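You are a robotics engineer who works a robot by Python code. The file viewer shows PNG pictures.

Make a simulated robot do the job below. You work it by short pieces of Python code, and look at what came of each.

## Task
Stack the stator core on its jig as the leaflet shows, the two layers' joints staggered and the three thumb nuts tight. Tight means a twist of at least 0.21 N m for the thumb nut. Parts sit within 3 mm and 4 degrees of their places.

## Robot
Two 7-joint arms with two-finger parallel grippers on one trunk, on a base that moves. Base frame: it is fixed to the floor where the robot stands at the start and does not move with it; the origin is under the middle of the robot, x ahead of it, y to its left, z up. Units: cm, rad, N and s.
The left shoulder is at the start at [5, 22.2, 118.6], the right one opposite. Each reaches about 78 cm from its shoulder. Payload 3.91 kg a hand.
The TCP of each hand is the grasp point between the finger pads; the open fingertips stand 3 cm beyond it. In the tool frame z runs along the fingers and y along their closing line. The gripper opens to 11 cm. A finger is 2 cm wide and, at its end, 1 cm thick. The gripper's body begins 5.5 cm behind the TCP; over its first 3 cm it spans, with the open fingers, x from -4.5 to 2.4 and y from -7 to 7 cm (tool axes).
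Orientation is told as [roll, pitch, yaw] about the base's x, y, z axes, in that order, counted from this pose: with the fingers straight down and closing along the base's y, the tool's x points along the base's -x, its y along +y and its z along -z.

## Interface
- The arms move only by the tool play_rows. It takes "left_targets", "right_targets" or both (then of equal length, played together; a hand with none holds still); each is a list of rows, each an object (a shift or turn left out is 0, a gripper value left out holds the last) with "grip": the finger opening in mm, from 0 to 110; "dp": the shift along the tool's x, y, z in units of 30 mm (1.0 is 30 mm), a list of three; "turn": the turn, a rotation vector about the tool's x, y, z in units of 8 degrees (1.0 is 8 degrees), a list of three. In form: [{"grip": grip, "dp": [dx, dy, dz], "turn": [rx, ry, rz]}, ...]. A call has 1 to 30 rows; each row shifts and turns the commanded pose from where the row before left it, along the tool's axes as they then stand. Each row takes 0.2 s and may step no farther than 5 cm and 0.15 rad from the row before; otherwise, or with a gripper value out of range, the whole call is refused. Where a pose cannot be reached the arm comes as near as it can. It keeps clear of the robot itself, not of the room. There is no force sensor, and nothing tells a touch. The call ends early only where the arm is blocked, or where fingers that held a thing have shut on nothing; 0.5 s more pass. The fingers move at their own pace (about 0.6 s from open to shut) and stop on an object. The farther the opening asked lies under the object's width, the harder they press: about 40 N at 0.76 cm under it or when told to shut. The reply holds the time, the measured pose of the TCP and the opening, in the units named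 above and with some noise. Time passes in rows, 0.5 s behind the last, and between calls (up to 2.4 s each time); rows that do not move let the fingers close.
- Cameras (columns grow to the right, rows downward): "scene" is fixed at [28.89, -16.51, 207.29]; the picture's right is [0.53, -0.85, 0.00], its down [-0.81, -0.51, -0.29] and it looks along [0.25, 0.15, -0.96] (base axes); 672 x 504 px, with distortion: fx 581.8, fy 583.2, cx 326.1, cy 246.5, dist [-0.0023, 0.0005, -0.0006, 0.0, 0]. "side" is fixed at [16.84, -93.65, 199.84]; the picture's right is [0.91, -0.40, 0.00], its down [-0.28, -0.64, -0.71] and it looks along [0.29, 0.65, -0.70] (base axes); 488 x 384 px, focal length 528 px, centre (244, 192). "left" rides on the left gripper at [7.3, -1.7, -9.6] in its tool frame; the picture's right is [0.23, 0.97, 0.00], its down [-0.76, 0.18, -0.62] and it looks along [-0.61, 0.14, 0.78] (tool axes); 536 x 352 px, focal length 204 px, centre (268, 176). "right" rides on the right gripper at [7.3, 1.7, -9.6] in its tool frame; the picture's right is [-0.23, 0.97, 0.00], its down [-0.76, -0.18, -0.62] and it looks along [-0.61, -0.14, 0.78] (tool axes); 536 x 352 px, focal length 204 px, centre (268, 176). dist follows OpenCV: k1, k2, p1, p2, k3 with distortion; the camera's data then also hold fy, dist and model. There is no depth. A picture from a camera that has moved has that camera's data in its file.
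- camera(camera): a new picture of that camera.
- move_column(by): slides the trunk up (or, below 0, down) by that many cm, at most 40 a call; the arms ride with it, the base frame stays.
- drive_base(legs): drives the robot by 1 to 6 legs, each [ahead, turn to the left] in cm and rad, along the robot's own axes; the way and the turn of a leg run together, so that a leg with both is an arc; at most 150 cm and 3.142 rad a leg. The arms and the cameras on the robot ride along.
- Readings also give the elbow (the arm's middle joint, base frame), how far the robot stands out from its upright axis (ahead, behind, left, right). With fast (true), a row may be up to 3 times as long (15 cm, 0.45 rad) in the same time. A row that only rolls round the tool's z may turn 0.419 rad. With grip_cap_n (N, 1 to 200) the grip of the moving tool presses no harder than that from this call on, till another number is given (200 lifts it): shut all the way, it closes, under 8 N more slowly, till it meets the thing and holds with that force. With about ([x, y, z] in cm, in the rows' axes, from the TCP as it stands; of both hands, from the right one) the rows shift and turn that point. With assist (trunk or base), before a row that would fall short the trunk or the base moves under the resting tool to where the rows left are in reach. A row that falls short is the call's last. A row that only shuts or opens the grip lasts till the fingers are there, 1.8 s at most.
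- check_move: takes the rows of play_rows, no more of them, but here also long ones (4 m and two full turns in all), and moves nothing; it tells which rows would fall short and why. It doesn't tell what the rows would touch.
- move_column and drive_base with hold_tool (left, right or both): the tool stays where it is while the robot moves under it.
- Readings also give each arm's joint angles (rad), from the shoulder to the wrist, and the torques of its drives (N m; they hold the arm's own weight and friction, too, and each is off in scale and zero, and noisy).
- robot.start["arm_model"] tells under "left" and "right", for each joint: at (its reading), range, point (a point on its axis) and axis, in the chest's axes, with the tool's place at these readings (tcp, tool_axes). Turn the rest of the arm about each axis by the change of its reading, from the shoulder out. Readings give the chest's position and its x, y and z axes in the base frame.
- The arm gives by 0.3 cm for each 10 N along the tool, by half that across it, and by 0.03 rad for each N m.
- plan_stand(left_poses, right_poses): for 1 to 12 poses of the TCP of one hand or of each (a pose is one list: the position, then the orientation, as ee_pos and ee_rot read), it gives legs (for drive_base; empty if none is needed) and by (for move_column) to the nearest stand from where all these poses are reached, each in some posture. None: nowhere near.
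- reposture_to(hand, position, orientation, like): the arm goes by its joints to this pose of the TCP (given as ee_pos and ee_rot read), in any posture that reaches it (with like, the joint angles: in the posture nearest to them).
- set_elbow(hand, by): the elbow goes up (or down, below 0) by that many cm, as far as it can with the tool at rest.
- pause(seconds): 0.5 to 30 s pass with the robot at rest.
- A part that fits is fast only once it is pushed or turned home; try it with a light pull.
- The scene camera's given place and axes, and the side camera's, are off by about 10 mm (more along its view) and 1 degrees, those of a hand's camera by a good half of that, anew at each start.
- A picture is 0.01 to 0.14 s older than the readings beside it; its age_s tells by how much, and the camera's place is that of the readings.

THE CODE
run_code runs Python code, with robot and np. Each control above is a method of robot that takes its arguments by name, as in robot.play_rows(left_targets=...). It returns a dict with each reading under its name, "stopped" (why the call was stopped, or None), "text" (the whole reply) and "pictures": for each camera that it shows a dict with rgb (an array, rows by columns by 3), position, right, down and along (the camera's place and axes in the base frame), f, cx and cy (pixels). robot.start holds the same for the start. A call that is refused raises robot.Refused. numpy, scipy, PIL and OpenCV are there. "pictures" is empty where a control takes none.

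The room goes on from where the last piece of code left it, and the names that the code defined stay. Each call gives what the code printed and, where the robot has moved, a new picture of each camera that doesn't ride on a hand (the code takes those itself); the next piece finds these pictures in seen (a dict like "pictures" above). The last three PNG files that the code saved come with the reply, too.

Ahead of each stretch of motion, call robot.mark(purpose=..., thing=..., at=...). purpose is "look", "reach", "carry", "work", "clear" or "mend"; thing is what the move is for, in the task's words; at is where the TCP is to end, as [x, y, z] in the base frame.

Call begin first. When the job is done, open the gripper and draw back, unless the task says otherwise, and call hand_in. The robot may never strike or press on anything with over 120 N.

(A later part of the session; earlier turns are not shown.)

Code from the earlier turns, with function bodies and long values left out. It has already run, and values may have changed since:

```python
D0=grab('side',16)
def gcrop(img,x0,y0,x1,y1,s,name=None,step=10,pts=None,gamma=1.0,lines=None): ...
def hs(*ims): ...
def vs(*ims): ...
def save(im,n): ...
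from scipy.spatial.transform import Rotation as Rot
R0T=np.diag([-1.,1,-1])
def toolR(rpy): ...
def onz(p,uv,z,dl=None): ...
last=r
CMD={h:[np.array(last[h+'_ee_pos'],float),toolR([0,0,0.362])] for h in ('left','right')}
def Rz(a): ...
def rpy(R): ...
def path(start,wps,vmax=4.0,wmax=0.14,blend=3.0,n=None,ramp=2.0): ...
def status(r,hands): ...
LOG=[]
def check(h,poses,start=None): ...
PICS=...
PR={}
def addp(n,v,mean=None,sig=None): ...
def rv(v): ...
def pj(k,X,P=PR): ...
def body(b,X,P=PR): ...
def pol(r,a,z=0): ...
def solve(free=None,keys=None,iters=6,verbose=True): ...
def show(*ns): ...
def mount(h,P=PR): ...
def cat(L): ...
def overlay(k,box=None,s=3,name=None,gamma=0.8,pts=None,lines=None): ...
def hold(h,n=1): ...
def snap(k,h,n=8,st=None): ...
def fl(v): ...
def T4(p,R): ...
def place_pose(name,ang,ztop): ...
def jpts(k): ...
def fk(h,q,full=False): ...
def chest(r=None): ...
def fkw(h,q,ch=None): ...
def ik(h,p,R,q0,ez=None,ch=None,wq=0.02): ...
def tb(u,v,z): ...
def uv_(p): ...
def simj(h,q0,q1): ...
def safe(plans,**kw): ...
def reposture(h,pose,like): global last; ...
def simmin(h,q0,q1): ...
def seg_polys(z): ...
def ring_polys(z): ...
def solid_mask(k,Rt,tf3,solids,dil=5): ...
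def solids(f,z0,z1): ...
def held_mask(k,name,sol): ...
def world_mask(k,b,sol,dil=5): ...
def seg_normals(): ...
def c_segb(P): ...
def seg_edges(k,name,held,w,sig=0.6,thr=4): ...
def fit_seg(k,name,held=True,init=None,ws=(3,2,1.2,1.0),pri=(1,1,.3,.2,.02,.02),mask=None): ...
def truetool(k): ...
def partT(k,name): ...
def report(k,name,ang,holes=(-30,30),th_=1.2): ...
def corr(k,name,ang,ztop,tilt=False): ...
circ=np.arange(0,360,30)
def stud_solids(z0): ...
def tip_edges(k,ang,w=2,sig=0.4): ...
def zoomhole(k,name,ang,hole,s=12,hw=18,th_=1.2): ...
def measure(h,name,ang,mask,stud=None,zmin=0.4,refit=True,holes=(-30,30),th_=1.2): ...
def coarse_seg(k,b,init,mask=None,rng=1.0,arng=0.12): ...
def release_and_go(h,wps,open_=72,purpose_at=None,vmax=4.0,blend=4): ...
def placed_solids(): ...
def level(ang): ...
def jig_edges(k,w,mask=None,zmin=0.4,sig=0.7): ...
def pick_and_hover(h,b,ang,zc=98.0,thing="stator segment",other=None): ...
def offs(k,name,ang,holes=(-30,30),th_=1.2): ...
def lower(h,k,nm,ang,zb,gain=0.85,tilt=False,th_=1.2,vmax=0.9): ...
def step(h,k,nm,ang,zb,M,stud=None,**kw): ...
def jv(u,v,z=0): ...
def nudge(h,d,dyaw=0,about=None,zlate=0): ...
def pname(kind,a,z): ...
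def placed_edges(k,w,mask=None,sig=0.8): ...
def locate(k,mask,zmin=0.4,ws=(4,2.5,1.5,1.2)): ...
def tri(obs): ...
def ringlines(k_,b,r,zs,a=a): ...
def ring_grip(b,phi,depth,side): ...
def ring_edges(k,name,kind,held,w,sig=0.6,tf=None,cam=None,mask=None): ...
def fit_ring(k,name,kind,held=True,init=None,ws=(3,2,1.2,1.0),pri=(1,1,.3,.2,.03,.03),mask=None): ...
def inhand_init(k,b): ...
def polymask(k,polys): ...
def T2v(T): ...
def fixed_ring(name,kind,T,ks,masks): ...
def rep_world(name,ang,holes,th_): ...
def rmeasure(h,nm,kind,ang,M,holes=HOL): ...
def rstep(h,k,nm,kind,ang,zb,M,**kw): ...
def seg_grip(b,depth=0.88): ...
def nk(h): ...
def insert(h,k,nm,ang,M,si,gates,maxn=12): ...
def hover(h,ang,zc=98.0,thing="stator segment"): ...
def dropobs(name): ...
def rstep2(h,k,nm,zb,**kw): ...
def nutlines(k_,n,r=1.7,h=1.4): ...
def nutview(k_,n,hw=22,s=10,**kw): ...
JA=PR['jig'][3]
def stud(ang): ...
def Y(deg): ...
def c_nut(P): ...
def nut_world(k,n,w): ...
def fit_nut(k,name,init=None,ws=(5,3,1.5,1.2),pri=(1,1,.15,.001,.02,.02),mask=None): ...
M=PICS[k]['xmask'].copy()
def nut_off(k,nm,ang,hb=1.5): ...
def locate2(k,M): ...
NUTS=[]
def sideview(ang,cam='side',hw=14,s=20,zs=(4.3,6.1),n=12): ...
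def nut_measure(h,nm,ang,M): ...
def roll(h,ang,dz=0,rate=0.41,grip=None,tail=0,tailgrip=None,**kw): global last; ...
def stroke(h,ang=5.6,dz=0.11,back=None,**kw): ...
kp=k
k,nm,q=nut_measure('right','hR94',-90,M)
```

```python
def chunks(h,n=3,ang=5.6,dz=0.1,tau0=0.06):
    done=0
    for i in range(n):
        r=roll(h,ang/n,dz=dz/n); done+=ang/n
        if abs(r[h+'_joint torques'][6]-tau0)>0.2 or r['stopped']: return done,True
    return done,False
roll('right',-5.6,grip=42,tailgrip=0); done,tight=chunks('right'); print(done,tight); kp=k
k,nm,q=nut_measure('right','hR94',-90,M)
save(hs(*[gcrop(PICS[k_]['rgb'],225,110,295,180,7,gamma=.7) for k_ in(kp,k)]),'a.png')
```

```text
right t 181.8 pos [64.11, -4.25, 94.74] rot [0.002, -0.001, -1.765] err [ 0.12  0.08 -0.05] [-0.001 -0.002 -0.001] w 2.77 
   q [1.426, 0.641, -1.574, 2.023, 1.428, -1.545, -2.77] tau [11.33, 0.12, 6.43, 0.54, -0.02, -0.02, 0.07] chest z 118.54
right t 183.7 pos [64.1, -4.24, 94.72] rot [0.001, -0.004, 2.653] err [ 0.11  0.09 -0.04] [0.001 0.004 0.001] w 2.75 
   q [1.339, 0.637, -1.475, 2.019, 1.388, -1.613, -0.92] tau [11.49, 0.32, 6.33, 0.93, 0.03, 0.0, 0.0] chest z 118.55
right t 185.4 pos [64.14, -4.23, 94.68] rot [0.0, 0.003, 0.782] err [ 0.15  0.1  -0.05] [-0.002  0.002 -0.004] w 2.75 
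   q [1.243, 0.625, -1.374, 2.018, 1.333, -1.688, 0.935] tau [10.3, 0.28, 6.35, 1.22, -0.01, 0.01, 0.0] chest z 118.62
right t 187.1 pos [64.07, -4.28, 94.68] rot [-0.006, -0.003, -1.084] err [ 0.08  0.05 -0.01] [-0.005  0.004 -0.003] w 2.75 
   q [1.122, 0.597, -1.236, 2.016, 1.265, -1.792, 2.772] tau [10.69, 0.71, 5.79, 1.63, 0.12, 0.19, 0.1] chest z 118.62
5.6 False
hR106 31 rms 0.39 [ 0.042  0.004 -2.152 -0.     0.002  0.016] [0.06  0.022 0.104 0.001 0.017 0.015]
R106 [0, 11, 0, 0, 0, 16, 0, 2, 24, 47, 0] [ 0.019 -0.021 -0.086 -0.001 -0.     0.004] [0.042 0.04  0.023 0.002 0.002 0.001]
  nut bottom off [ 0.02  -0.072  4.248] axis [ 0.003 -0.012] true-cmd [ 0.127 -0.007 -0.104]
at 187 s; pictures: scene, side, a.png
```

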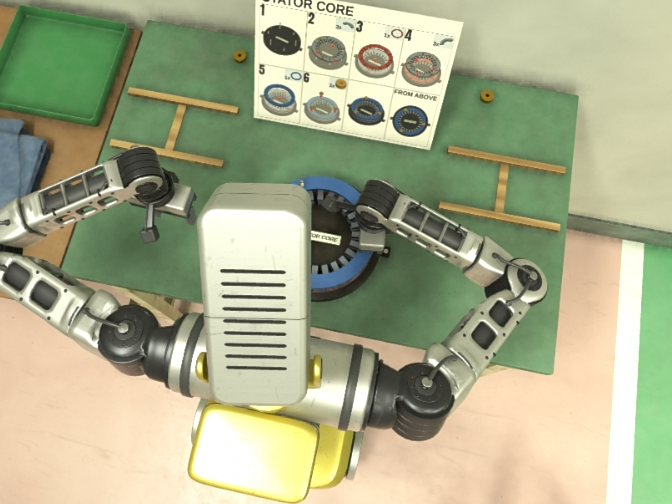

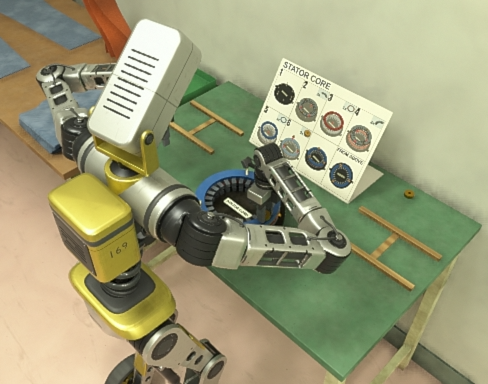

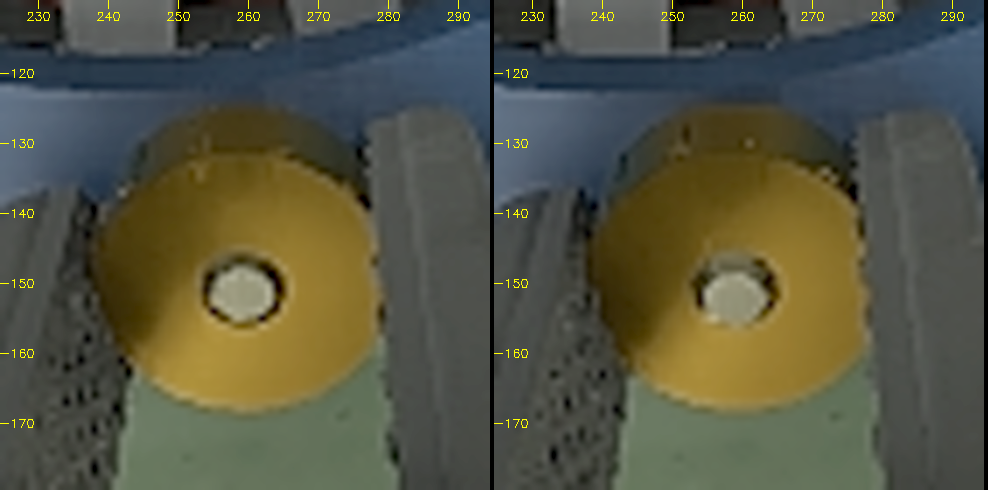

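```python
roll('right',-5.6,grip=42,tailgrip=0); done,tight=chunks('right',n=5,dz=0.06); print(done,tight); kp=k
k,nm,q=nut_measure('right','hR94',-90,M)
save(hs(*[gcrop(PICS[k_]['rgb'],225,110,295,180,7,gamma=.7) for k_ in(kp,k)]),'a.png')
```

```text
right t 192.7 pos [64.07, -4.39, 94.52] rot [0.001, -0.006, -1.762] err [ 0.08 -0.06 -0.17] [-0.006  0.     0.002] w 2.83 
   q [1.429, 0.639, -1.585, 2.019, 1.428, -1.536, -2.772] tau [11.14, 0.37, 6.05, 0.77, 0.05, 0.06, 0.03] chest z 118.52
right t 194.0 pos [64.05, -4.37, 94.5] rot [0.001, -0.005, -2.888] err [ 0.06 -0.04 -0.18] [-0.002  0.005 -0.004] w 2.74 
   q [1.379, 0.641, -1.531, 2.019, 1.405, -1.571, -1.655] tau [11.82, 0.59, 7.26, 0.83, -0.16, -0.17, -0.01] chest z 118.58
right t 195.8 pos [64.05, -4.34, 94.48] rot [0.001, 0.001, 2.279] err [ 0.06 -0.01 -0.19] [-0.001  0.     0.   ] w 2.74 
   q [1.332, 0.637, -1.475, 2.023, 1.379, -1.611, -0.545] tau [12.67, 1.85, 7.51, 1.5, 0.1, -0.69, 0.11] chest z 118.52
right t 196.9 pos [64.09, -4.34, 94.48] rot [0.006, -0.002, 1.156] err [ 0.1  -0.01 -0.18] [ 0.004  0.005 -0.003] w 2.74 
   q [1.267, 0.634, -1.403, 2.019, 1.347, -1.658, 0.564] tau [12.55, 1.57, 8.1, 0.83, -0.27, -0.76, 0.12] chest z 118.56
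right t 198.0 pos [64.08, -4.21, 94.67] rot [0.003, -0.001, 0.033] err [0.09 0.12 0.02] [ 0.003 -0.001 -0.006] w 2.74 
   q [1.203, 0.621, -1.33, 2.025, 1.309, -1.714, 1.676] tau [11.91, 0.35, 7.76, 1.93, 0.24, -0.43, 0.1] chest z 118.51
right t 199.6 pos [64.07, -4.22, 94.67] rot [-0.002, -0.001, -1.079] err [0.08 0.11 0.04] [-0.002  0.001  0.002] w 2.74 
   q [1.122, 0.599, -1.241, 2.021, 1.264, -1.785, 2.768] tau [13.89, -0.83, 8.29, 2.22, 0.12, 0.24, 0.22] chest z 118.55
5.6 False
hR107 30 rms 0.46 [ 0.038 -0.001 -2.098  0.    -0.001  0.015] [0.061 0.023 0.105 0.001 0.017 0.016]
R107 [0, 11, 0, 0, 0, 15, 0, 2, 24, 47, 0] [ 0.051 -0.076 -0.158 -0.    -0.     0.001] [0.042 0.039 0.023 0.002 0.002 0.001]
  nut bottom off [ 0.019 -0.064  4.161] axis [ 0.003 -0.014] true-cmd [ 0.126 -0.011 -0.186]
at 200 s; pictures: scene, side, a.png
```

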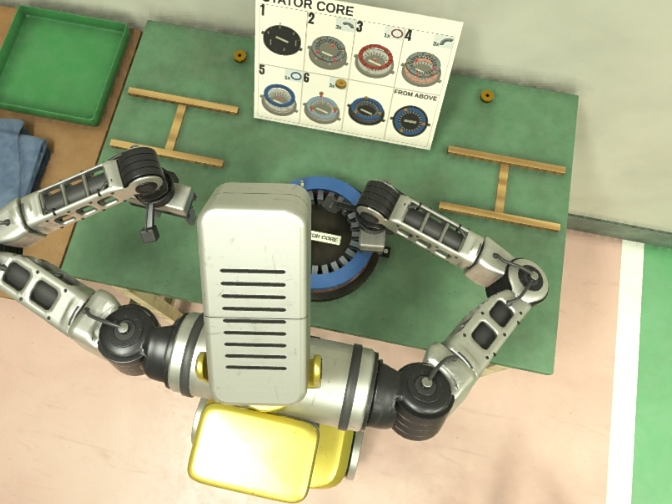

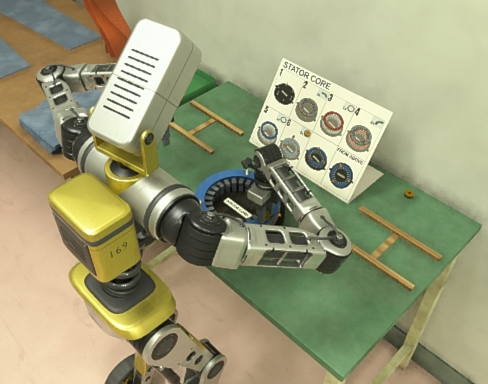

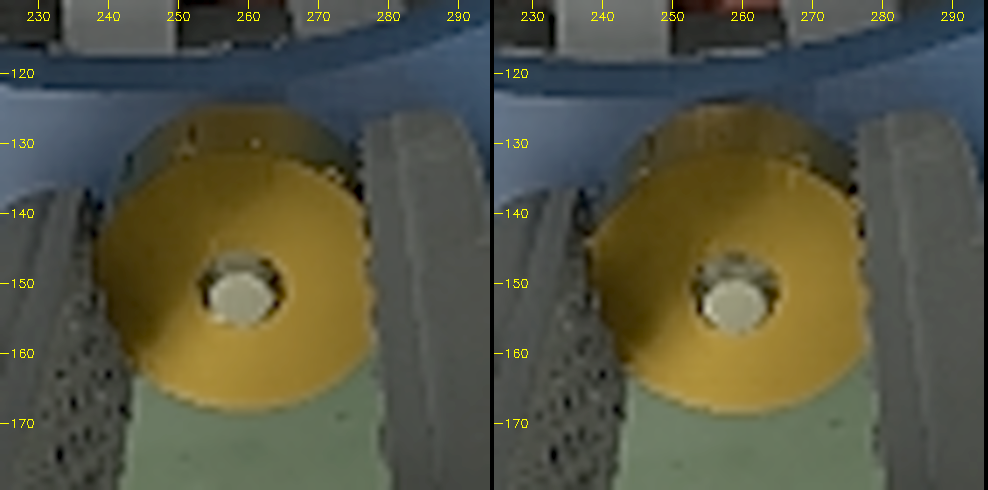

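```python
t7=[l[0]['right_joint torques'][6] for l in LOG if l[0]['right_grip_width']>5.5]; print(np.mean(t7),np.std(t7),len(t7))
t7=[l[0]['left_joint torques'][6] for l in LOG if l[0]['left_grip_width']>5.5]; print(np.mean(t7),np.std(t7),len(t7))
roll('right',-np.pi,grip=42,tailgrip=0,dz=0.1)
kp=nk('right')
done=0
for i in range(3):
    r=roll('right',0.35); done+=0.35
    if r['right_joint torques'][6]>0.36: break
k,nm,q=nut_measure('right','hR94',-90,M)
save(hs(*[gcrop(PICS[k_]['rgb'],225,110,295,180,7,gamma=.7) for k_ in(kp,k)]),'a.png')
```

```text
0.07379310344827586 0.024128076806256418 29
0.03152542372881356 0.017448574253059238 59
right t 204.5 pos [64.14, -4.34, 94.71] rot [0.002, -0.001, 2.063] err [ 0.15 -0.01  0.18] [-0.     0.002  0.002] w 2.74 
   q [1.312, 0.637, -1.449, 2.019, 1.372, -1.63, -0.335] tau [8.98, -0.07, 4.88, 0.4, -0.14, 0.18, 0.05] chest z 118.53
right t 205.3 pos [63.97, -4.29, 94.49] rot [0.0, -0.001, 1.719] err [-0.02  0.04 -0.04] [0.001 0.    0.008] w 2.83 
   q [1.306, 0.637, -1.445, 2.023, 1.363, -1.63, 0.01] tau [9.49, 0.56, 5.9, 0.47, 0.02, -0.04, 0.35] chest z 118.66
right t 206.3 pos [63.96, -4.32, 94.45] rot [-0.001, -0.001, 1.357] err [-0.03  0.01 -0.08] [ 0.001 -0.001 -0.004] w 2.91 
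   q [1.279, 0.634, -1.417, 2.023, 1.347, -1.651, 0.368] tau [10.81, 0.43, 6.42, 1.1, 0.01, 0.03, 0.1] chest z 118.67
right t 207.4 pos [63.95, -4.34, 94.45] rot [0.0, -0.002, 1.014] err [-0.04 -0.01 -0.08] [ 0.002 -0.001  0.003] w 2.77 
   q [1.253, 0.63, -1.388, 2.023, 1.337, -1.672, 0.707] tau [10.12, 0.52, 5.21, 0.96, 0.02, -0.05, 0.24] chest z 118.67
hR109 32 rms 0.46 [ 0.08  -0.019 -2.14  -0.     0.001  0.014] [0.06  0.023 0.104 0.001 0.017 0.015]
R109 [0, 32, 2, 0, 12, 1, 10, 0, 74, 8, 17] [ 0.074  0.038  0.058 -0.     0.001 -0.   ] [0.039 0.027 0.037 0.002 0.002 0.001]
  nut bottom off [0.025 0.02  4.19 ] axis [0.012 0.007] true-cmd [ 0.063  0.006 -0.014]
at 207 s; pictures: scene, side, a.png
```

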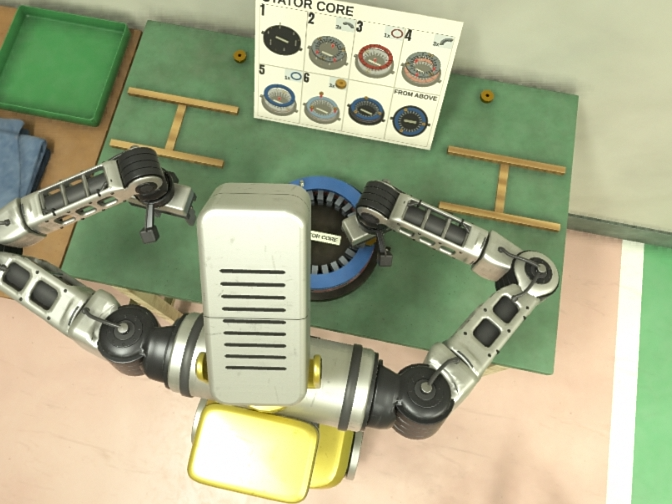

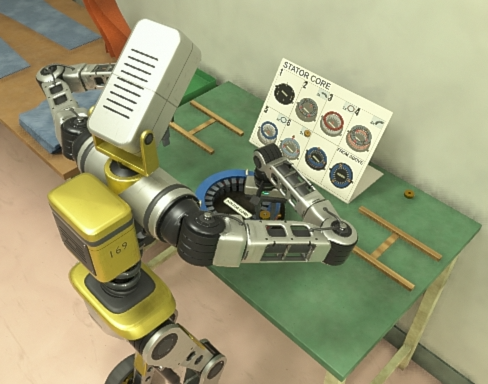

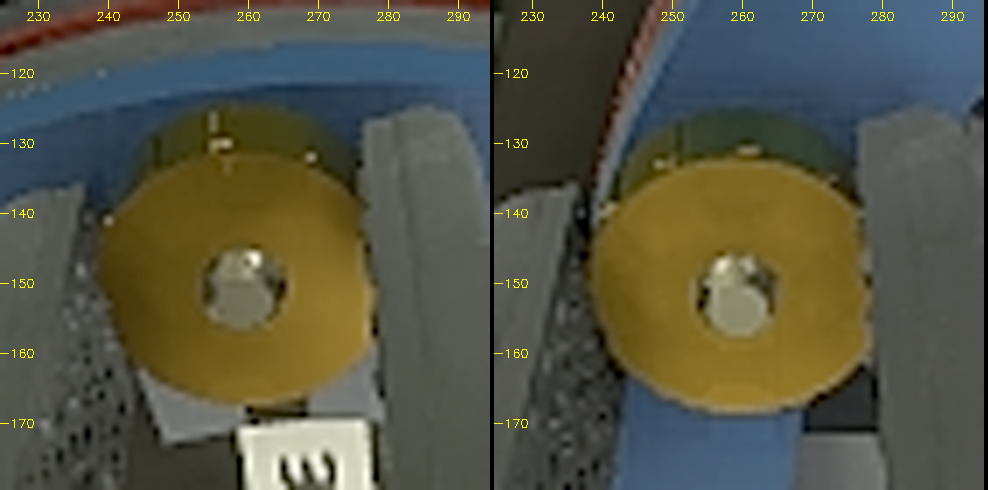

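```python
for i in range(4):
    r=roll('right',0.1,grip=0 if i==0 else None,grip_cap_n=25)
    if r['right_joint torques'][6]-0.07>0.38: break
```

```text
right t 208.2 pos [63.94, -4.33, 94.44] rot [-0.001, -0.003, 0.922] err [-0.05 -0.   -0.09] [ 0.002 -0.003  0.011] w 2.75 
   q [1.246, 0.63, -1.381, 2.023, 1.333, -1.677, 0.796] tau [9.71, 0.55, 5.67, 0.84, -0.02, 0.07, 0.43] chest z 118.67
right t 208.7 pos [63.94, -4.33, 94.44] rot [0.0, -0.002, 0.826] err [-0.05 -0.   -0.09] [ 0.001 -0.001  0.015] w 2.75 
   q [1.239, 0.628, -1.372, 2.025, 1.328, -1.684, 0.894] tau [9.61, 0.24, 5.35, 0.95, -0.06, 0.07, 0.45] chest z 118.67
right t 209.3 pos [64.12, -4.25, 94.44] rot [0.001, -0.004, 0.72] err [ 0.13  0.08 -0.09] [ 0.003 -0.002  0.009] w 2.81 
   q [1.251, 0.63, -1.386, 2.025, 1.333, -1.674, 1.0] tau [9.37, 1.24, 5.89, 1.03, -0.02, 0.06, 0.44] chest z 118.62
right t 210.0 pos [64.08, -4.27, 94.43] rot [0.0, -0.002, 0.616] err [ 0.09  0.06 -0.1 ] [ 0.001 -0.002  0.005] w 2.85 
   q [1.244, 0.628, -1.377, 2.026, 1.33, -1.681, 1.105] tau [10.47, 0.56, 6.26, 1.16, -0.03, 0.09, 0.34] chest z 118.62
at 210 s; pictures: scene, side
```

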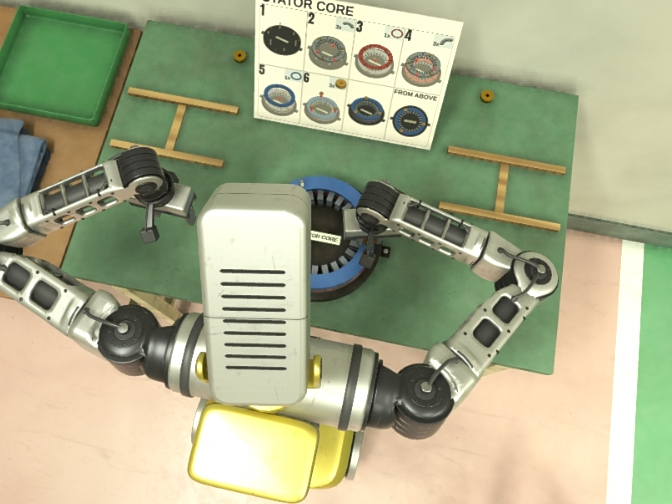

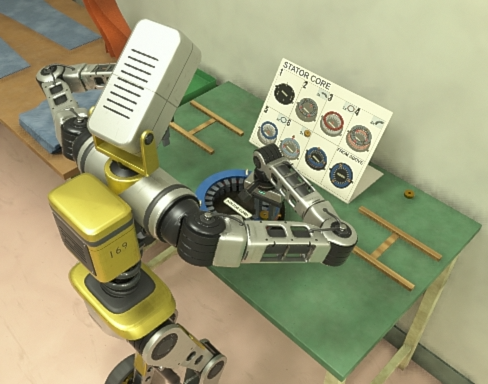

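```python
NUTS.append(np.vstack([pol(1.6,circ,4.3),pol(1.6,circ,5.8)])+pol(11,-90))
print(uv_(last['chest position']),last['robot x, y, heading'],[uv_(PR[n]) for n in('t3','t4')])
def tiltR(az,tilt): return Rz(JA+np.radians(az))@Rot.from_euler('y',-np.radians(tilt)).as_matrix()@R0T
def tgrip(n,az,tilt,clear=0.22):
    R=tiltR(az,tilt); low=np.array([0.75,0,3.15]); c=R@low; zlow=(R@np.array([1.08,0,3.2]))[2]
    return np.r_[PR[n][:2]-c[:2],84.8+clear-zlow],R
for h,n,az in(('right','n2',0),('left','n1',-20)):
    for tl in(15,20,25,30,35,40):
        g=tgrip(n,az,tl); r=robot.plan_stand(**{h+'_poses':[[*map(float,g[0]),*map(float,rpy(g[1]))]]}); print(h,tl,r['text'].replace('\n',' '))
# gripper body from its own camera
def ontool(h,uv,z):
    R,t=mount(h); v=R@np.array([(uv[0]+.5-268)/203.8,(uv[1]+.5-176)/203.8,1]); return t+v*(z-t[2])/v[2]
print(ontool('left',(98,172),-5.5),ontool('left',(428,228),-5.5))
snap('S4','scene',8); snap('D4','side',8)
save(hs(gcrop(PICS['D4']['rgb'],30,220,200,384,5,step=20),gcrop(PICS['D0']['rgb'],330,100,440,220,6,step=20)),'a.png')
save(vs(gcrop(PICS['R2']['rgb'],330,0,536,250,3,step=20,gamma=.8),gcrop(PICS['L2']['rgb'],0,40,206,250,3,step=20,gamma=.8)),'b.png')
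print(uv_(onz(D0,(383.3,173.6),84.9,PR['cam_side'])))
```

```text
[-37.072  -0.461 118.62 ] [25.74, -7.58, 0.362] [array([-18.843, -53.816,  84.537]), array([-18.679,  53.709,  84.535])]
right 15 legs: [[0.0, -1.072], [93.97, 0.0], [0.0, 2.642]] by: -10.0
right 20 legs: [[0.0, -1.571], [22.5, 0.0], [0.0, 3.142]] by: -10.0
right 25 legs: [[0.0, -1.571], [15.0, 0.0], [0.0, 2.094]] by: -10.0
right 30 legs: [[0.0, -1.571], [7.5, 0.0], [0.0, 2.094]] by: -10.0
right 35 legs: [[0.0, -1.571], [7.5, 0.0], [0.0, 2.094]] by: -10.0
right 40 legs: [[0.0, -1.571], [7.5, 0.0], [0.0, 2.094]] by: -10.0
left 15 legs: [[0.0, -1.571], [-22.5, 0.0]] by: -10.0
left 20 legs: [[0.0, -1.571], [-22.5, 0.0]] by: -10.0
left 25 legs: [[0.0, -1.571], [-7.5, 0.0], [0.0, 1.047]] by: -10.0
left 30 legs: [[0.0, -1.571], [-7.5, 0.0], [0.0, 1.047]] by: -10.0
left 35 legs: [[0.0, -1.571], [-7.5, 0.0], [0.0, 1.047]] by: -10.0
left 40 legs: [[0.0, -1.571], [-15.0, 0.0], [0.0, 1.047]] by: -10.0
[ 2.39  -5.431 -5.5  ] [ 2.427  5.351 -5.5  ]
[ 45.523 -20.993  84.9  ]
at 210 s; pictures: scene, side, a.png, b.png
```

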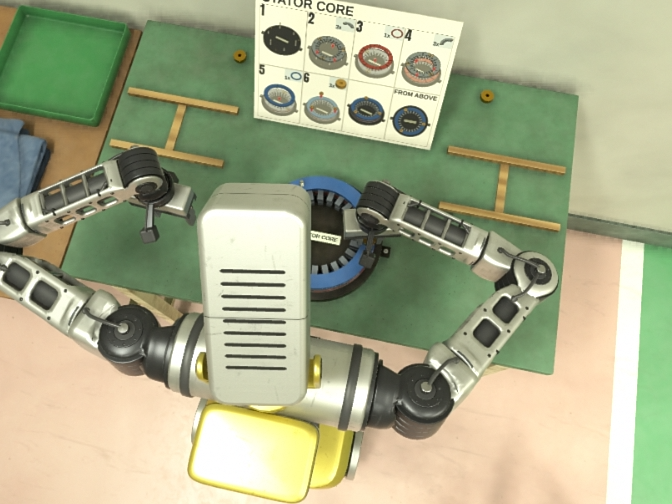

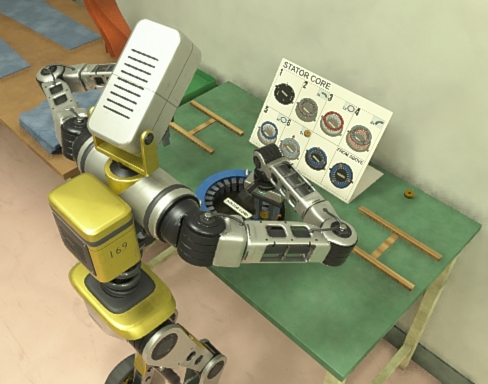

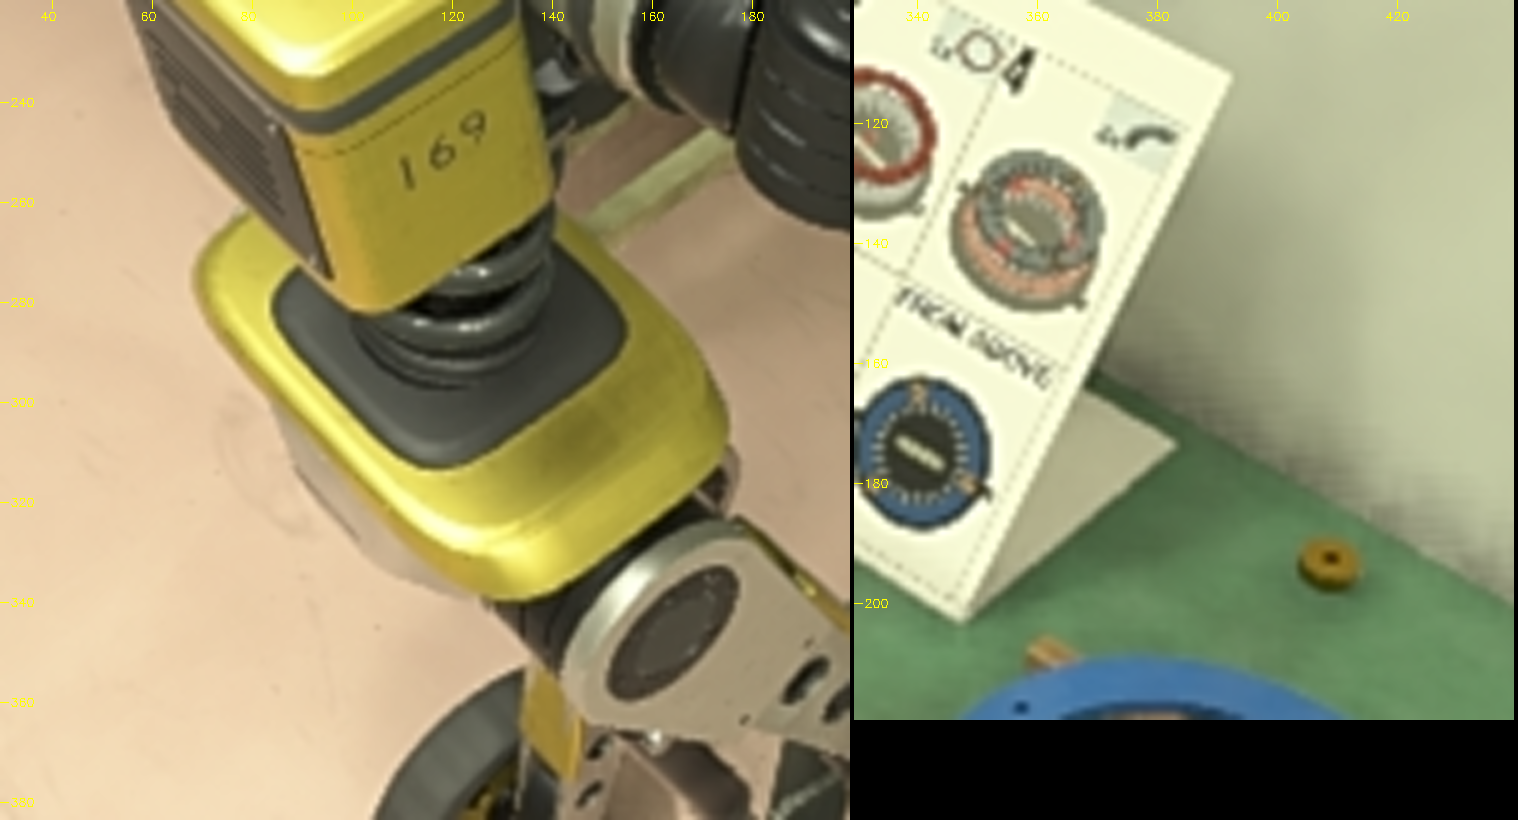

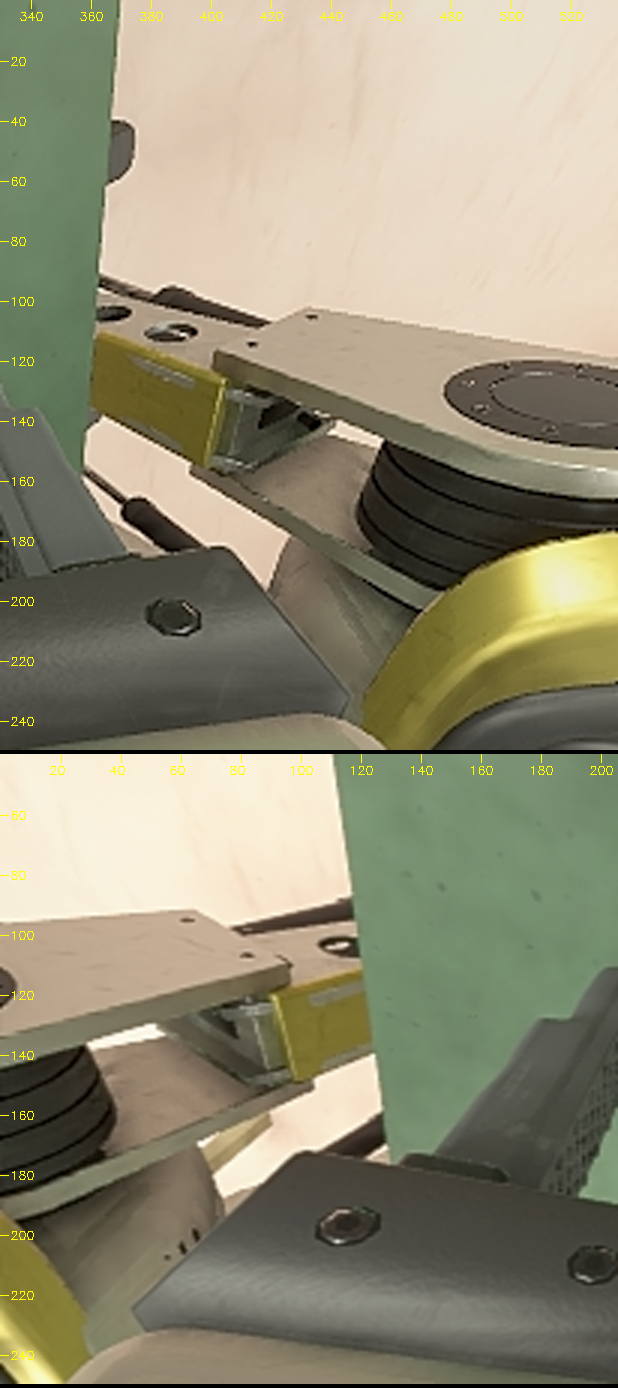

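```python
c0,A0=chest()
def chest_at(turn,dz): return (c0+[0,0,dz],Rz(np.radians(turn))@A0)
for h,n,azs,sg in(('right','n2',(-5,5),1),('left','n1',(-10,-20),-1)):
  for az in azs:
    for turn in(30,40):
      for tl in(20,25,30):
        g=tgrip(n,az,tl); ch=chest_at(sg*turn,-10)
        q,e=ik(h,*g,[1.4,.9,-1.3,.6,1.4,-1.2,0],105,ch); pts=fkw(h,q,ch)[2]
        print(h,az,turn,tl,'err',round(e,2),q.round(2),'elbow',uv_(pts[3]).round(0),'wrist',uv_(pts[5]).round(1),round(np.linalg.norm(pts[5]-pts[1]),1))
```

```text
right -5 30 20 err 0.3 [ 1.41  0.8  -0.38  0.16  0.53 -1.24 -0.13] elbow [  7. -25. 107.] wrist [ 35.2 -31.5 106.2] 58.7
right -5 30 25 err 0.0 [ 1.3   1.02 -1.03  0.57  1.18 -1.18  0.12] elbow [  5. -30. 105.] wrist [ 33.8 -31.4 105.6] 57.3
right -5 30 30 err 0.0 [ 1.25  1.14 -1.14  0.78  1.25 -1.07  0.26] elbow [  3. -33. 105.] wrist [ 32.1 -31.3 104.8] 55.7
right -5 40 20 err 0.0 [ 1.12  1.23 -0.78  0.57  1.17 -1.29  0.05] elbow [  7. -29. 105.] wrist [ 35.6 -31.6 106.3] 57.3
right -5 40 25 err 0.0 [ 0.92  1.35 -0.75  0.79  1.27 -1.18  0.18] elbow [  5. -32. 105.] wrist [ 33.8 -31.4 105.6] 55.6
right -5 40 30 err 0.0 [ 0.61  1.42 -0.52  0.95  1.27 -1.07  0.28] elbow [  3. -34. 105.] wrist [ 32.1 -31.3 104.8] 53.9
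right 5 30 20 err 0.52 [ 1.43  0.83 -0.7   0.15  0.9  -1.23 -0.32] elbow [  7. -25. 107.] wrist [ 34.9 -32.6 106.2] 58.7
right 5 30 25 err 0.0 [ 1.29  1.01 -0.96  0.5   1.23 -1.19 -0.14] elbow [  5. -30. 105.] wrist [ 33.8 -32.9 105.6] 57.7
right 5 30 30 err 0.0 [ 1.25  1.14 -1.11  0.73  1.37 -1.05 -0.01] elbow [  3. -33. 105.] wrist [ 32.1 -33.1 104.8] 56.2
right 5 40 20 err 0.0 [ 1.13  1.22 -0.72  0.51  1.19 -1.3  -0.19] elbow [  7. -28. 105.] wrist [ 35.6 -32.8 106.3] 57.7
right 5 40 25 err 0.0 [ 0.92  1.35 -0.73  0.74  1.36 -1.17 -0.07] elbow [  5. -32. 105.] wrist [ 33.8 -32.9 105.6] 56.1
right 5 40 30 err 0.0 [ 0.58  1.42 -0.48  0.89  1.4  -1.05  0.01] elbow [  3. -34. 105.] wrist [ 32.1 -33.1 104.8] 54.5
left -10 30 20 err 0.0 [ 1.31  0.95 -0.89  0.48  1.15 -1.3  -0.19] elbow [  6.  27. 105.] wrist [ 34.7  29.3 106.3] 57.8
left -10 30 25 err 0.0 [ 1.27  1.1  -1.09  0.72  1.35 -1.17 -0.06] elbow [  4.  31. 105.] wrist [ 32.9  29.6 105.6] 56.2
left -10 30 30 err 0.0 [ 1.22  1.19 -1.13  0.88  1.39 -1.05  0.02] elbow [  3.  33. 105.] wrist [ 31.2  30.  104.8] 54.7
left -10 40 20 err 0.0 [ 1.02  1.31 -0.79  0.75  1.34 -1.28 -0.1 ] elbow [  6.  30. 105.] wrist [ 34.7  29.3 106.3] 56.0
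left -10 40 25 err 0.0 [ 0.76  1.39 -0.62  0.91  1.39 -1.17 -0.03] elbow [  4.  32. 105.] wrist [ 32.9  29.6 105.6] 54.4
left -10 40 30 err 0.0 [ 0.33  1.44 -0.26  1.03  1.41 -1.05  0.03] elbow [  3.  34. 105.] wrist [ 31.2  30.  104.8] 52.9
left -20 30 20 err 0.0 [ 1.31  0.87 -0.52  0.34  0.87 -1.35 -0.49] elbow [  7.  25. 105.] wrist [ 35.   30.5 106.3] 58.4
left -20 30 25 err 0.0 [ 1.28  1.07 -1.05  0.63  1.41 -1.2  -0.33] elbow [  4.  30. 105.] wrist [ 33.3  31.1 105.6] 56.9
left -20 30 30 err 0.0 [ 1.23  1.17 -1.11  0.79  1.51 -1.07 -0.27] elbow [  3.  33. 105.] wrist [ 31.6  31.7 104.8] 55.6
left -20 40 20 err 0.0 [ 1.05  1.29 -0.78  0.67  1.38 -1.31 -0.35] elbow [  6.  29. 105.] wrist [ 35.   30.5 106.3] 56.6
left -20 40 25 err 0.0 [ 0.82  1.38 -0.65  0.83  1.48 -1.18 -0.29] elbow [  4.  32. 105.] wrist [ 33.3  31.1 105.6] 55.2
left -20 40 30 err 0.0 [ 0.42  1.43 -0.33  0.95  1.54 -1.06 -0.25] elbow [  3.  33. 105.] wrist [ 31.6  31.7 104.8] 54.0
at 210 s; pictures: none, as the robot has not moved
```

```python
g2=tgrip('n2',-3,23); p0,Rc=CMD['right']
ready=(tb(28,-34,95),g2[1])
pp=path(CMD['right'],[(p0+[0,0,4.5],Rc),(tb(13,-29,98),tiltR(-3,14)),ready],blend=5)
robot.mark(purpose="clear",thing="thumb nut",at=fl(p0+[0,0,4.5]))
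print(check('right',pp))
safe({'right':(hold('right'),[50])},quiet=True)
robot.mark(purpose="reach",thing="thumb nut",at=fl(g2[0]))
safe({'right':(pp,None)})
r=robot.move_column(by=-10,hold_tool='right'); last=r; print(r['text'])
```

```text
every row is in reach
right t 213.7 pos [98.78, -15.88, 95.05] rot [-0.003, -0.4, 0.31] err [ 0.33 -0.08  0.05] [-0.003  0.001 -0.004] w 4.96 
   q [1.323, 0.634, -1.258, 0.911, 1.189, -1.196, 0.321] tau [14.58, 2.01, 5.25, 1.45, -0.19, 0.44, 0.11] chest z 118.61
t: 215.7
left_ee_pos: [44.95, 29.07, 93.92]
left_ee_rot: [-0.004, -0.003, 0.318]
left_grip_width: 5.86
left_joint angles: [1.419, 1.312, -1.222, 2.328, 1.682, -1.74, 0.972]
left_joint torques: [6.06, 1.65, 4.83, -0.31, 0.01, 0.03, 0.03]
left_elbow: [21.13, 44.95, 108.0]
right_ee_pos: [98.73, -15.84, 95.05]
right_ee_rot: [-0.003, -0.4, 0.312]
right_grip_width: 4.96
right_joint angles: [1.499, 0.641, -1.237, 0.932, 1.222, -1.386, 0.311]
right_joint torques: [14.68, 0.32, 5.57, 1.23, -0.14, 0.49, 0.12]
right_elbow: [67.42, -33.16, 107.12]
trunk travel left (down, up): [-32.8, 15.5]
robot x, y, heading: [25.74, -7.58, 0.362]
stands out: [67.5, 29.3, 57.0, 45.1]
chest position: [25.63, -7.75, 108.53]
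chest axes: [[0.9347, 0.3553, 0.0001], [-0.3553, 0.9347, 0.0], [-0.0001, 0.0, 1.0]]
at 216 s; pictures: scene, side
```

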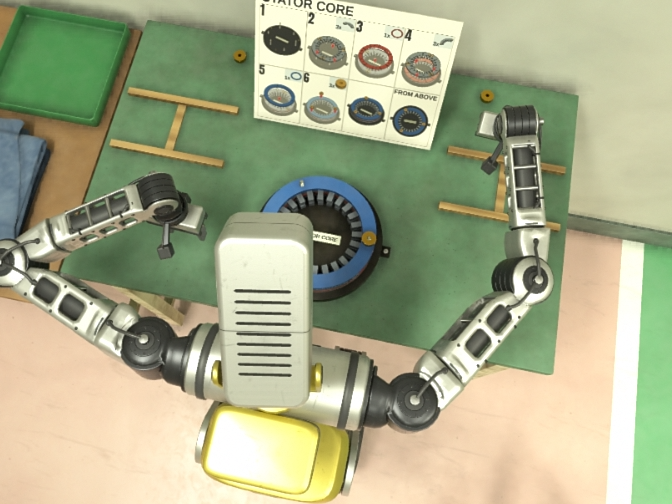

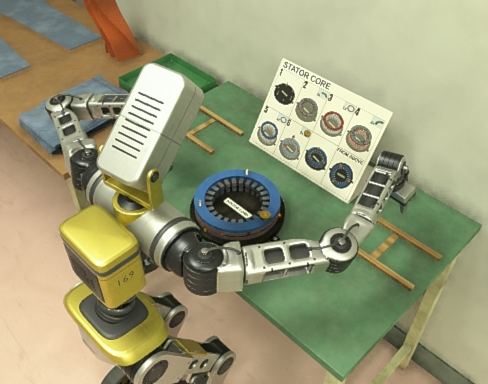

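```python
r=robot.drive_base(legs=[[0,float(np.radians(40))]],hold_tool='right'); last=r; print(r['text'])
ST=2; addp('st2',[0,0,0],0,[.01,.01,.0001])
def sync(h): CMD[h]=[np.array(last[h+'_ee_pos'],float),toolR(last[h+'_ee_rot'])]
status(r,['right']); sync('left'); sync('right'); print(uv_(CMD['left'][0]),uv_(CMD['right'][0]),uv_(r['chest position']))
k=nk('right'); gcrop(PICS[k]['rgb'],0,0,536,260,2.5,'a.png',step=20,pts=pj(k,PR['n2'][None]))
pp=path(CMD['right'],[(g2[0]+[0,0,3.5],g2[1]),g2]); print(check('right',pp))
```

```text
t: 222.1
left_ee_pos: [16.9, 32.78, 93.87]
left_ee_rot: [-0.004, -0.001, 1.011]
left_grip_width: 5.86
left_joint angles: [1.407, 1.316, -1.213, 2.33, 1.679, -1.74, 0.969]
left_joint torques: [6.46, 0.96, 5.04, -0.76, 0.1, -0.04, 0.05]
left_elbow: [-10.91, 29.67, 107.65]
right_ee_pos: [98.64, -15.92, 95.0]
right_ee_rot: [0.0, -0.403, 0.311]
right_grip_width: 4.96
right_joint angles: [1.306, 1.932, -1.29, 1.562, 1.501, -1.232, 0.419]
right_joint torques: [1.79, 4.34, 6.84, -0.81, -0.11, 0.45, 0.02]
right_elbow: [68.29, -35.0, 111.29]
trunk travel left (down, up): [-32.8, 15.4]
robot x, y, heading: [24.99, -7.22, 1.059]
stands out: [35.6, 29.3, 57.0, 71.8]
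chest position: [25.69, -7.73, 108.58]
chest axes: [[0.4901, 0.8716, 0.0], [-0.8716, 0.4901, 0.0], [0.0, 0.0, 1.0]]
right t 222.1 pos [98.64, -15.92, 95.0] rot [0.0, -0.403, 0.311] err [ 0.19 -0.12  0.  ] [ 0.    -0.001 -0.002] w 4.96 
   q [1.306, 1.932, -1.29, 1.562, 1.501, -1.232, 0.419] tau [1.79, 4.34, 6.84, -0.81, -0.11, 0.45, 0.02] chest z 108.58
[-30.832  40.489  93.87 ] [ 28.137 -34.182  95.   ] [-37.083  -0.489 108.58 ]
every row is in reach
at 222 s; pictures: scene, side, a.png
```

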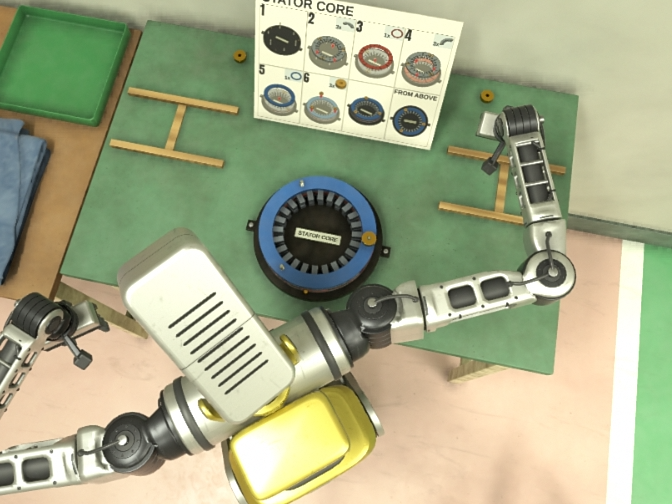

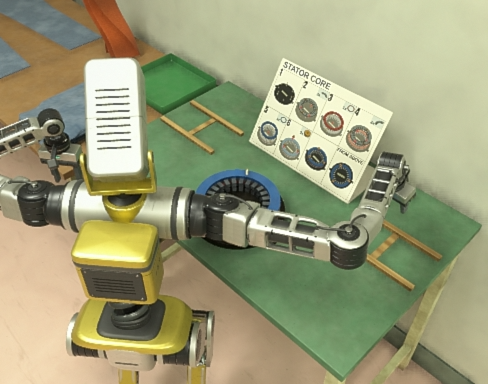

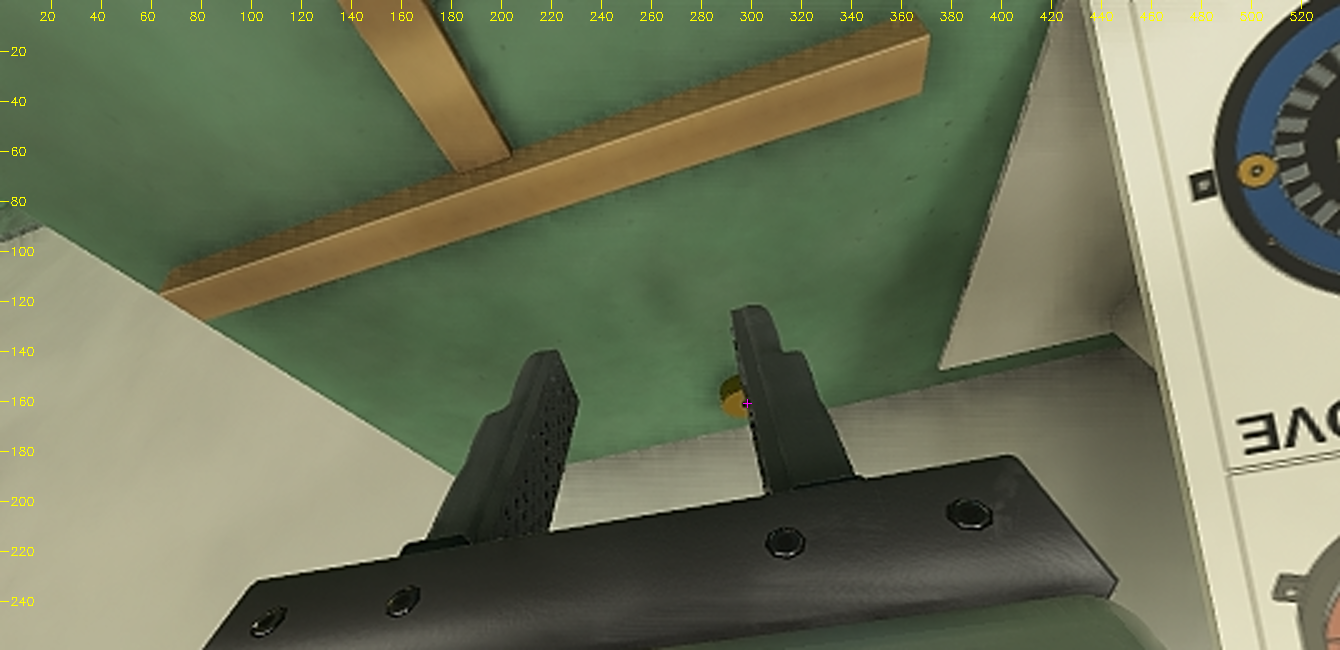

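```python
def nutplace(ang,R,c_tool,zb):
    """TCP for the nut's top centre (tool frame c_tool) over a stud, its underside at zb"""
    top=body('jig',pol(PR['Rp'][0],ang,zb+1.5))[0]; return top-R@c_tool,R
ct=g2[1].T@(PR['n2']-g2[0]); print(ct)
hvn=nutplace(150,tiltR(150,23),ct,6.6)
pB=path(g2,[(g2[0]+jv(-3,0,7),g2[1]),(tb(20,-26,98),tiltR(40,23)),(hvn[0]+[0,0,2],hvn[1]),hvn],blend=5,ramp=3)
pp=path(CMD['right'],[(g2[0]+jv(-0.8,0,3.2),g2[1])],vmax=3)
print(len(pB),check('right',pp[::2]+[g2]+pB+[(hvn[0]-[0,0,2],hvn[1])]))
sv=(stud(150)+[0,0,2.2],Y(150))
print(check('right',pp[::3]+[g2]+pB[::3]+[sv]+[(sv[0],Y(a)) for a in (200,250,285,240,200,160,120,80,40,0,-35)]))
safe({'right':(pp,None)})
k=nk('right'); addp('n2b',PR['n2'],None,[1,1,.05])
for w in(5,3,1.5): nut_world(k,'n2b',w); solve(['n2b'],verbose=False)
show('n2','n2b'); overlay(k,(200,70,340,190),7,'a.png');
```

```text
[0.32  0.    2.138]
25 every row is in reach
every row is in reach
right t 224.0 pos [110.04, -9.53, 91.4] rot [0.0, -0.403, 0.313] err [ 0.   -0.15 -0.19] [ 0.    -0.001  0.   ] w 4.96 
   q [1.311, 1.403, -1.196, 0.806, 1.4, -1.229, 0.147] tau [6.28, 4.67, 4.68, 1.02, -0.17, 0.47, 0.12] chest z 108.58
n2 [111.2995  -8.9257  86.2944] +- [0.115 0.086 0.108]
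n2b [111.4068  -8.8444  86.2515] +- [0.044 0.012 0.042]
at 224 s; pictures: scene, side, a.png
```

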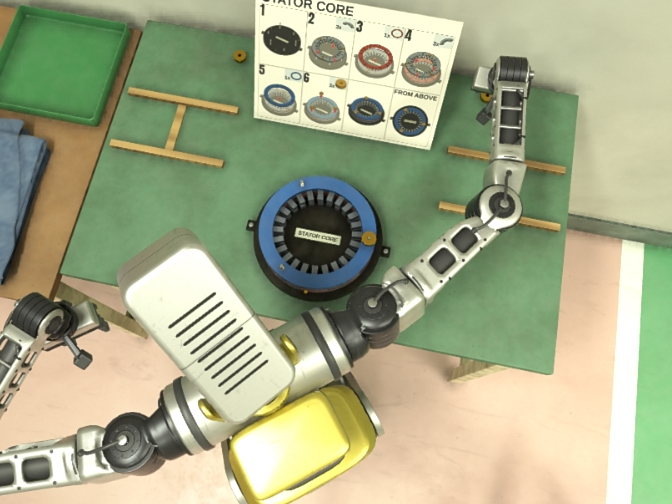

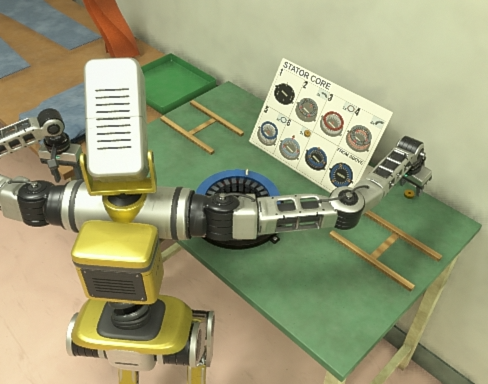

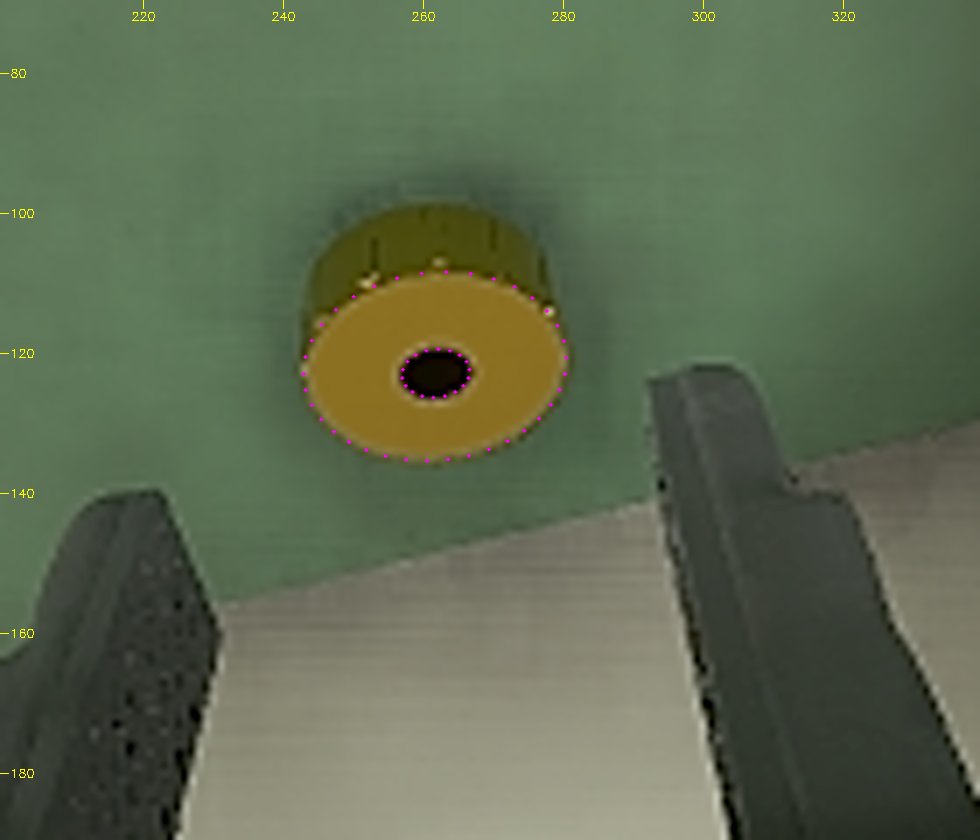

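```python
def tgrip(n,az,tilt,clear=0.3):
    R=tiltR(az,tilt); c=R@np.array([0.5,0,3.15]); zlow=(R@np.array([1.08,0,3.2]))[2]
    return np.r_[PR[n][:2]-c[:2],84.8+clear-zlow],R
g2=tgrip('n2b',-3,23); g2=(g2[0]+[0,0.05,0],g2[1])
pp=path(CMD['right'],[g2],vmax=1.8)
r=safe({'right':(pp+[pp[-1]]*2,[None]*(len(pp)+1)+[0])},grip_cap_n=25)
def nut_init(k,n):
    p,R=truetool(k); T=np.linalg.inv(T4(p,R@R0T))@T4(PR[n][:3],np.eye(3)); z=T[:3,2]; ax=np.cross([0,0,1],z); ax=ax/np.linalg.norm(ax)*np.arccos(z[2]); return np.r_[T[:3,3],0,ax[:2]]
k=nk('right'); nm='h'+k; v=nut_init(k,'n2b'); v[1]=0; print(v); fit_nut(k,nm,v,pri=(1,1,.1,.001,.01,.01)); M=PICS[k]['xmask'].copy(); NM2=nm; overlay(k,(200,90,340,210),5,'b.png')
assert 2.65<r['right_grip_width']<3.1
ct=R0T@PR[nm][:3]; hvn=nutplace(150,tiltR(150,23),ct,6.7)
robot.mark(purpose="carry",thing="thumb nut",at=fl(hvn[0]-[0,0,2]))
pB=path(CMD['right'],[(g2[0]+jv(-3,0,7),g2[1]),(tb(20,-29,98),tiltR(40,23)),(tb(5,-12,99),tiltR(95,23)),(hvn[0]+[0,0,2],hvn[1]),hvn],blend=5,ramp=3)
safe({'right':(pB,None)})
k,nm,q=nut_measure('right',NM2,150,M)
overlay(k,(0,0,536,240),2.6,'a.png');
```

```text
right t 226.2 pos [110.67, -9.12, 88.47] rot [0.0, -0.403, 0.311] err [-0.   -0.09  0.  ] [ 0.    -0.001 -0.002] w 2.92 
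   q [1.248, 1.354, -1.203, 0.726, 1.436, -1.154, 0.119] tau [7.16, 4.96, 4.69, 0.15, 0.02, 0.4, 0.02] chest z 108.58
[-0.147  0.    -2.372  0.     0.002  0.403]
hR112 35 rms 0.21 [-0.154 -0.024 -2.383  0.     0.001  0.409] [0.048 0.02  0.085 0.001 0.009 0.007]
right t 231.7 pos [50.06, 7.55, 97.08] rot [-0.004, -0.402, 2.981] err [-0.01 -0.   -0.06] [ 0.004 -0.    -0.004] w 2.91 
   q [1.508, 1.107, -1.229, 2.452, 1.984, -1.429, -0.555] tau [7.63, 0.37, 4.9, -1.22, 0.11, 0.4, 0.11] chest z 108.58
hR113 35 rms 0.2 [-0.166 -0.022 -2.363  0.     0.003  0.417] [0.07  0.026 0.126 0.001 0.014 0.011]
R113 [0, 0, 3, 0, 0, 1, 15, 0, 31, 0, 21] [ 0.186  0.016 -0.091  0.    -0.001  0.   ] [0.043 0.045 0.034 0.003 0.003 0.002]
  nut bottom off [ 0.203 -0.066  6.554] axis [-0.014  0.007] true-cmd [ 0.17   0.009 -0.16 ]
at 232 s; pictures: scene, side, b.png, a.png
```

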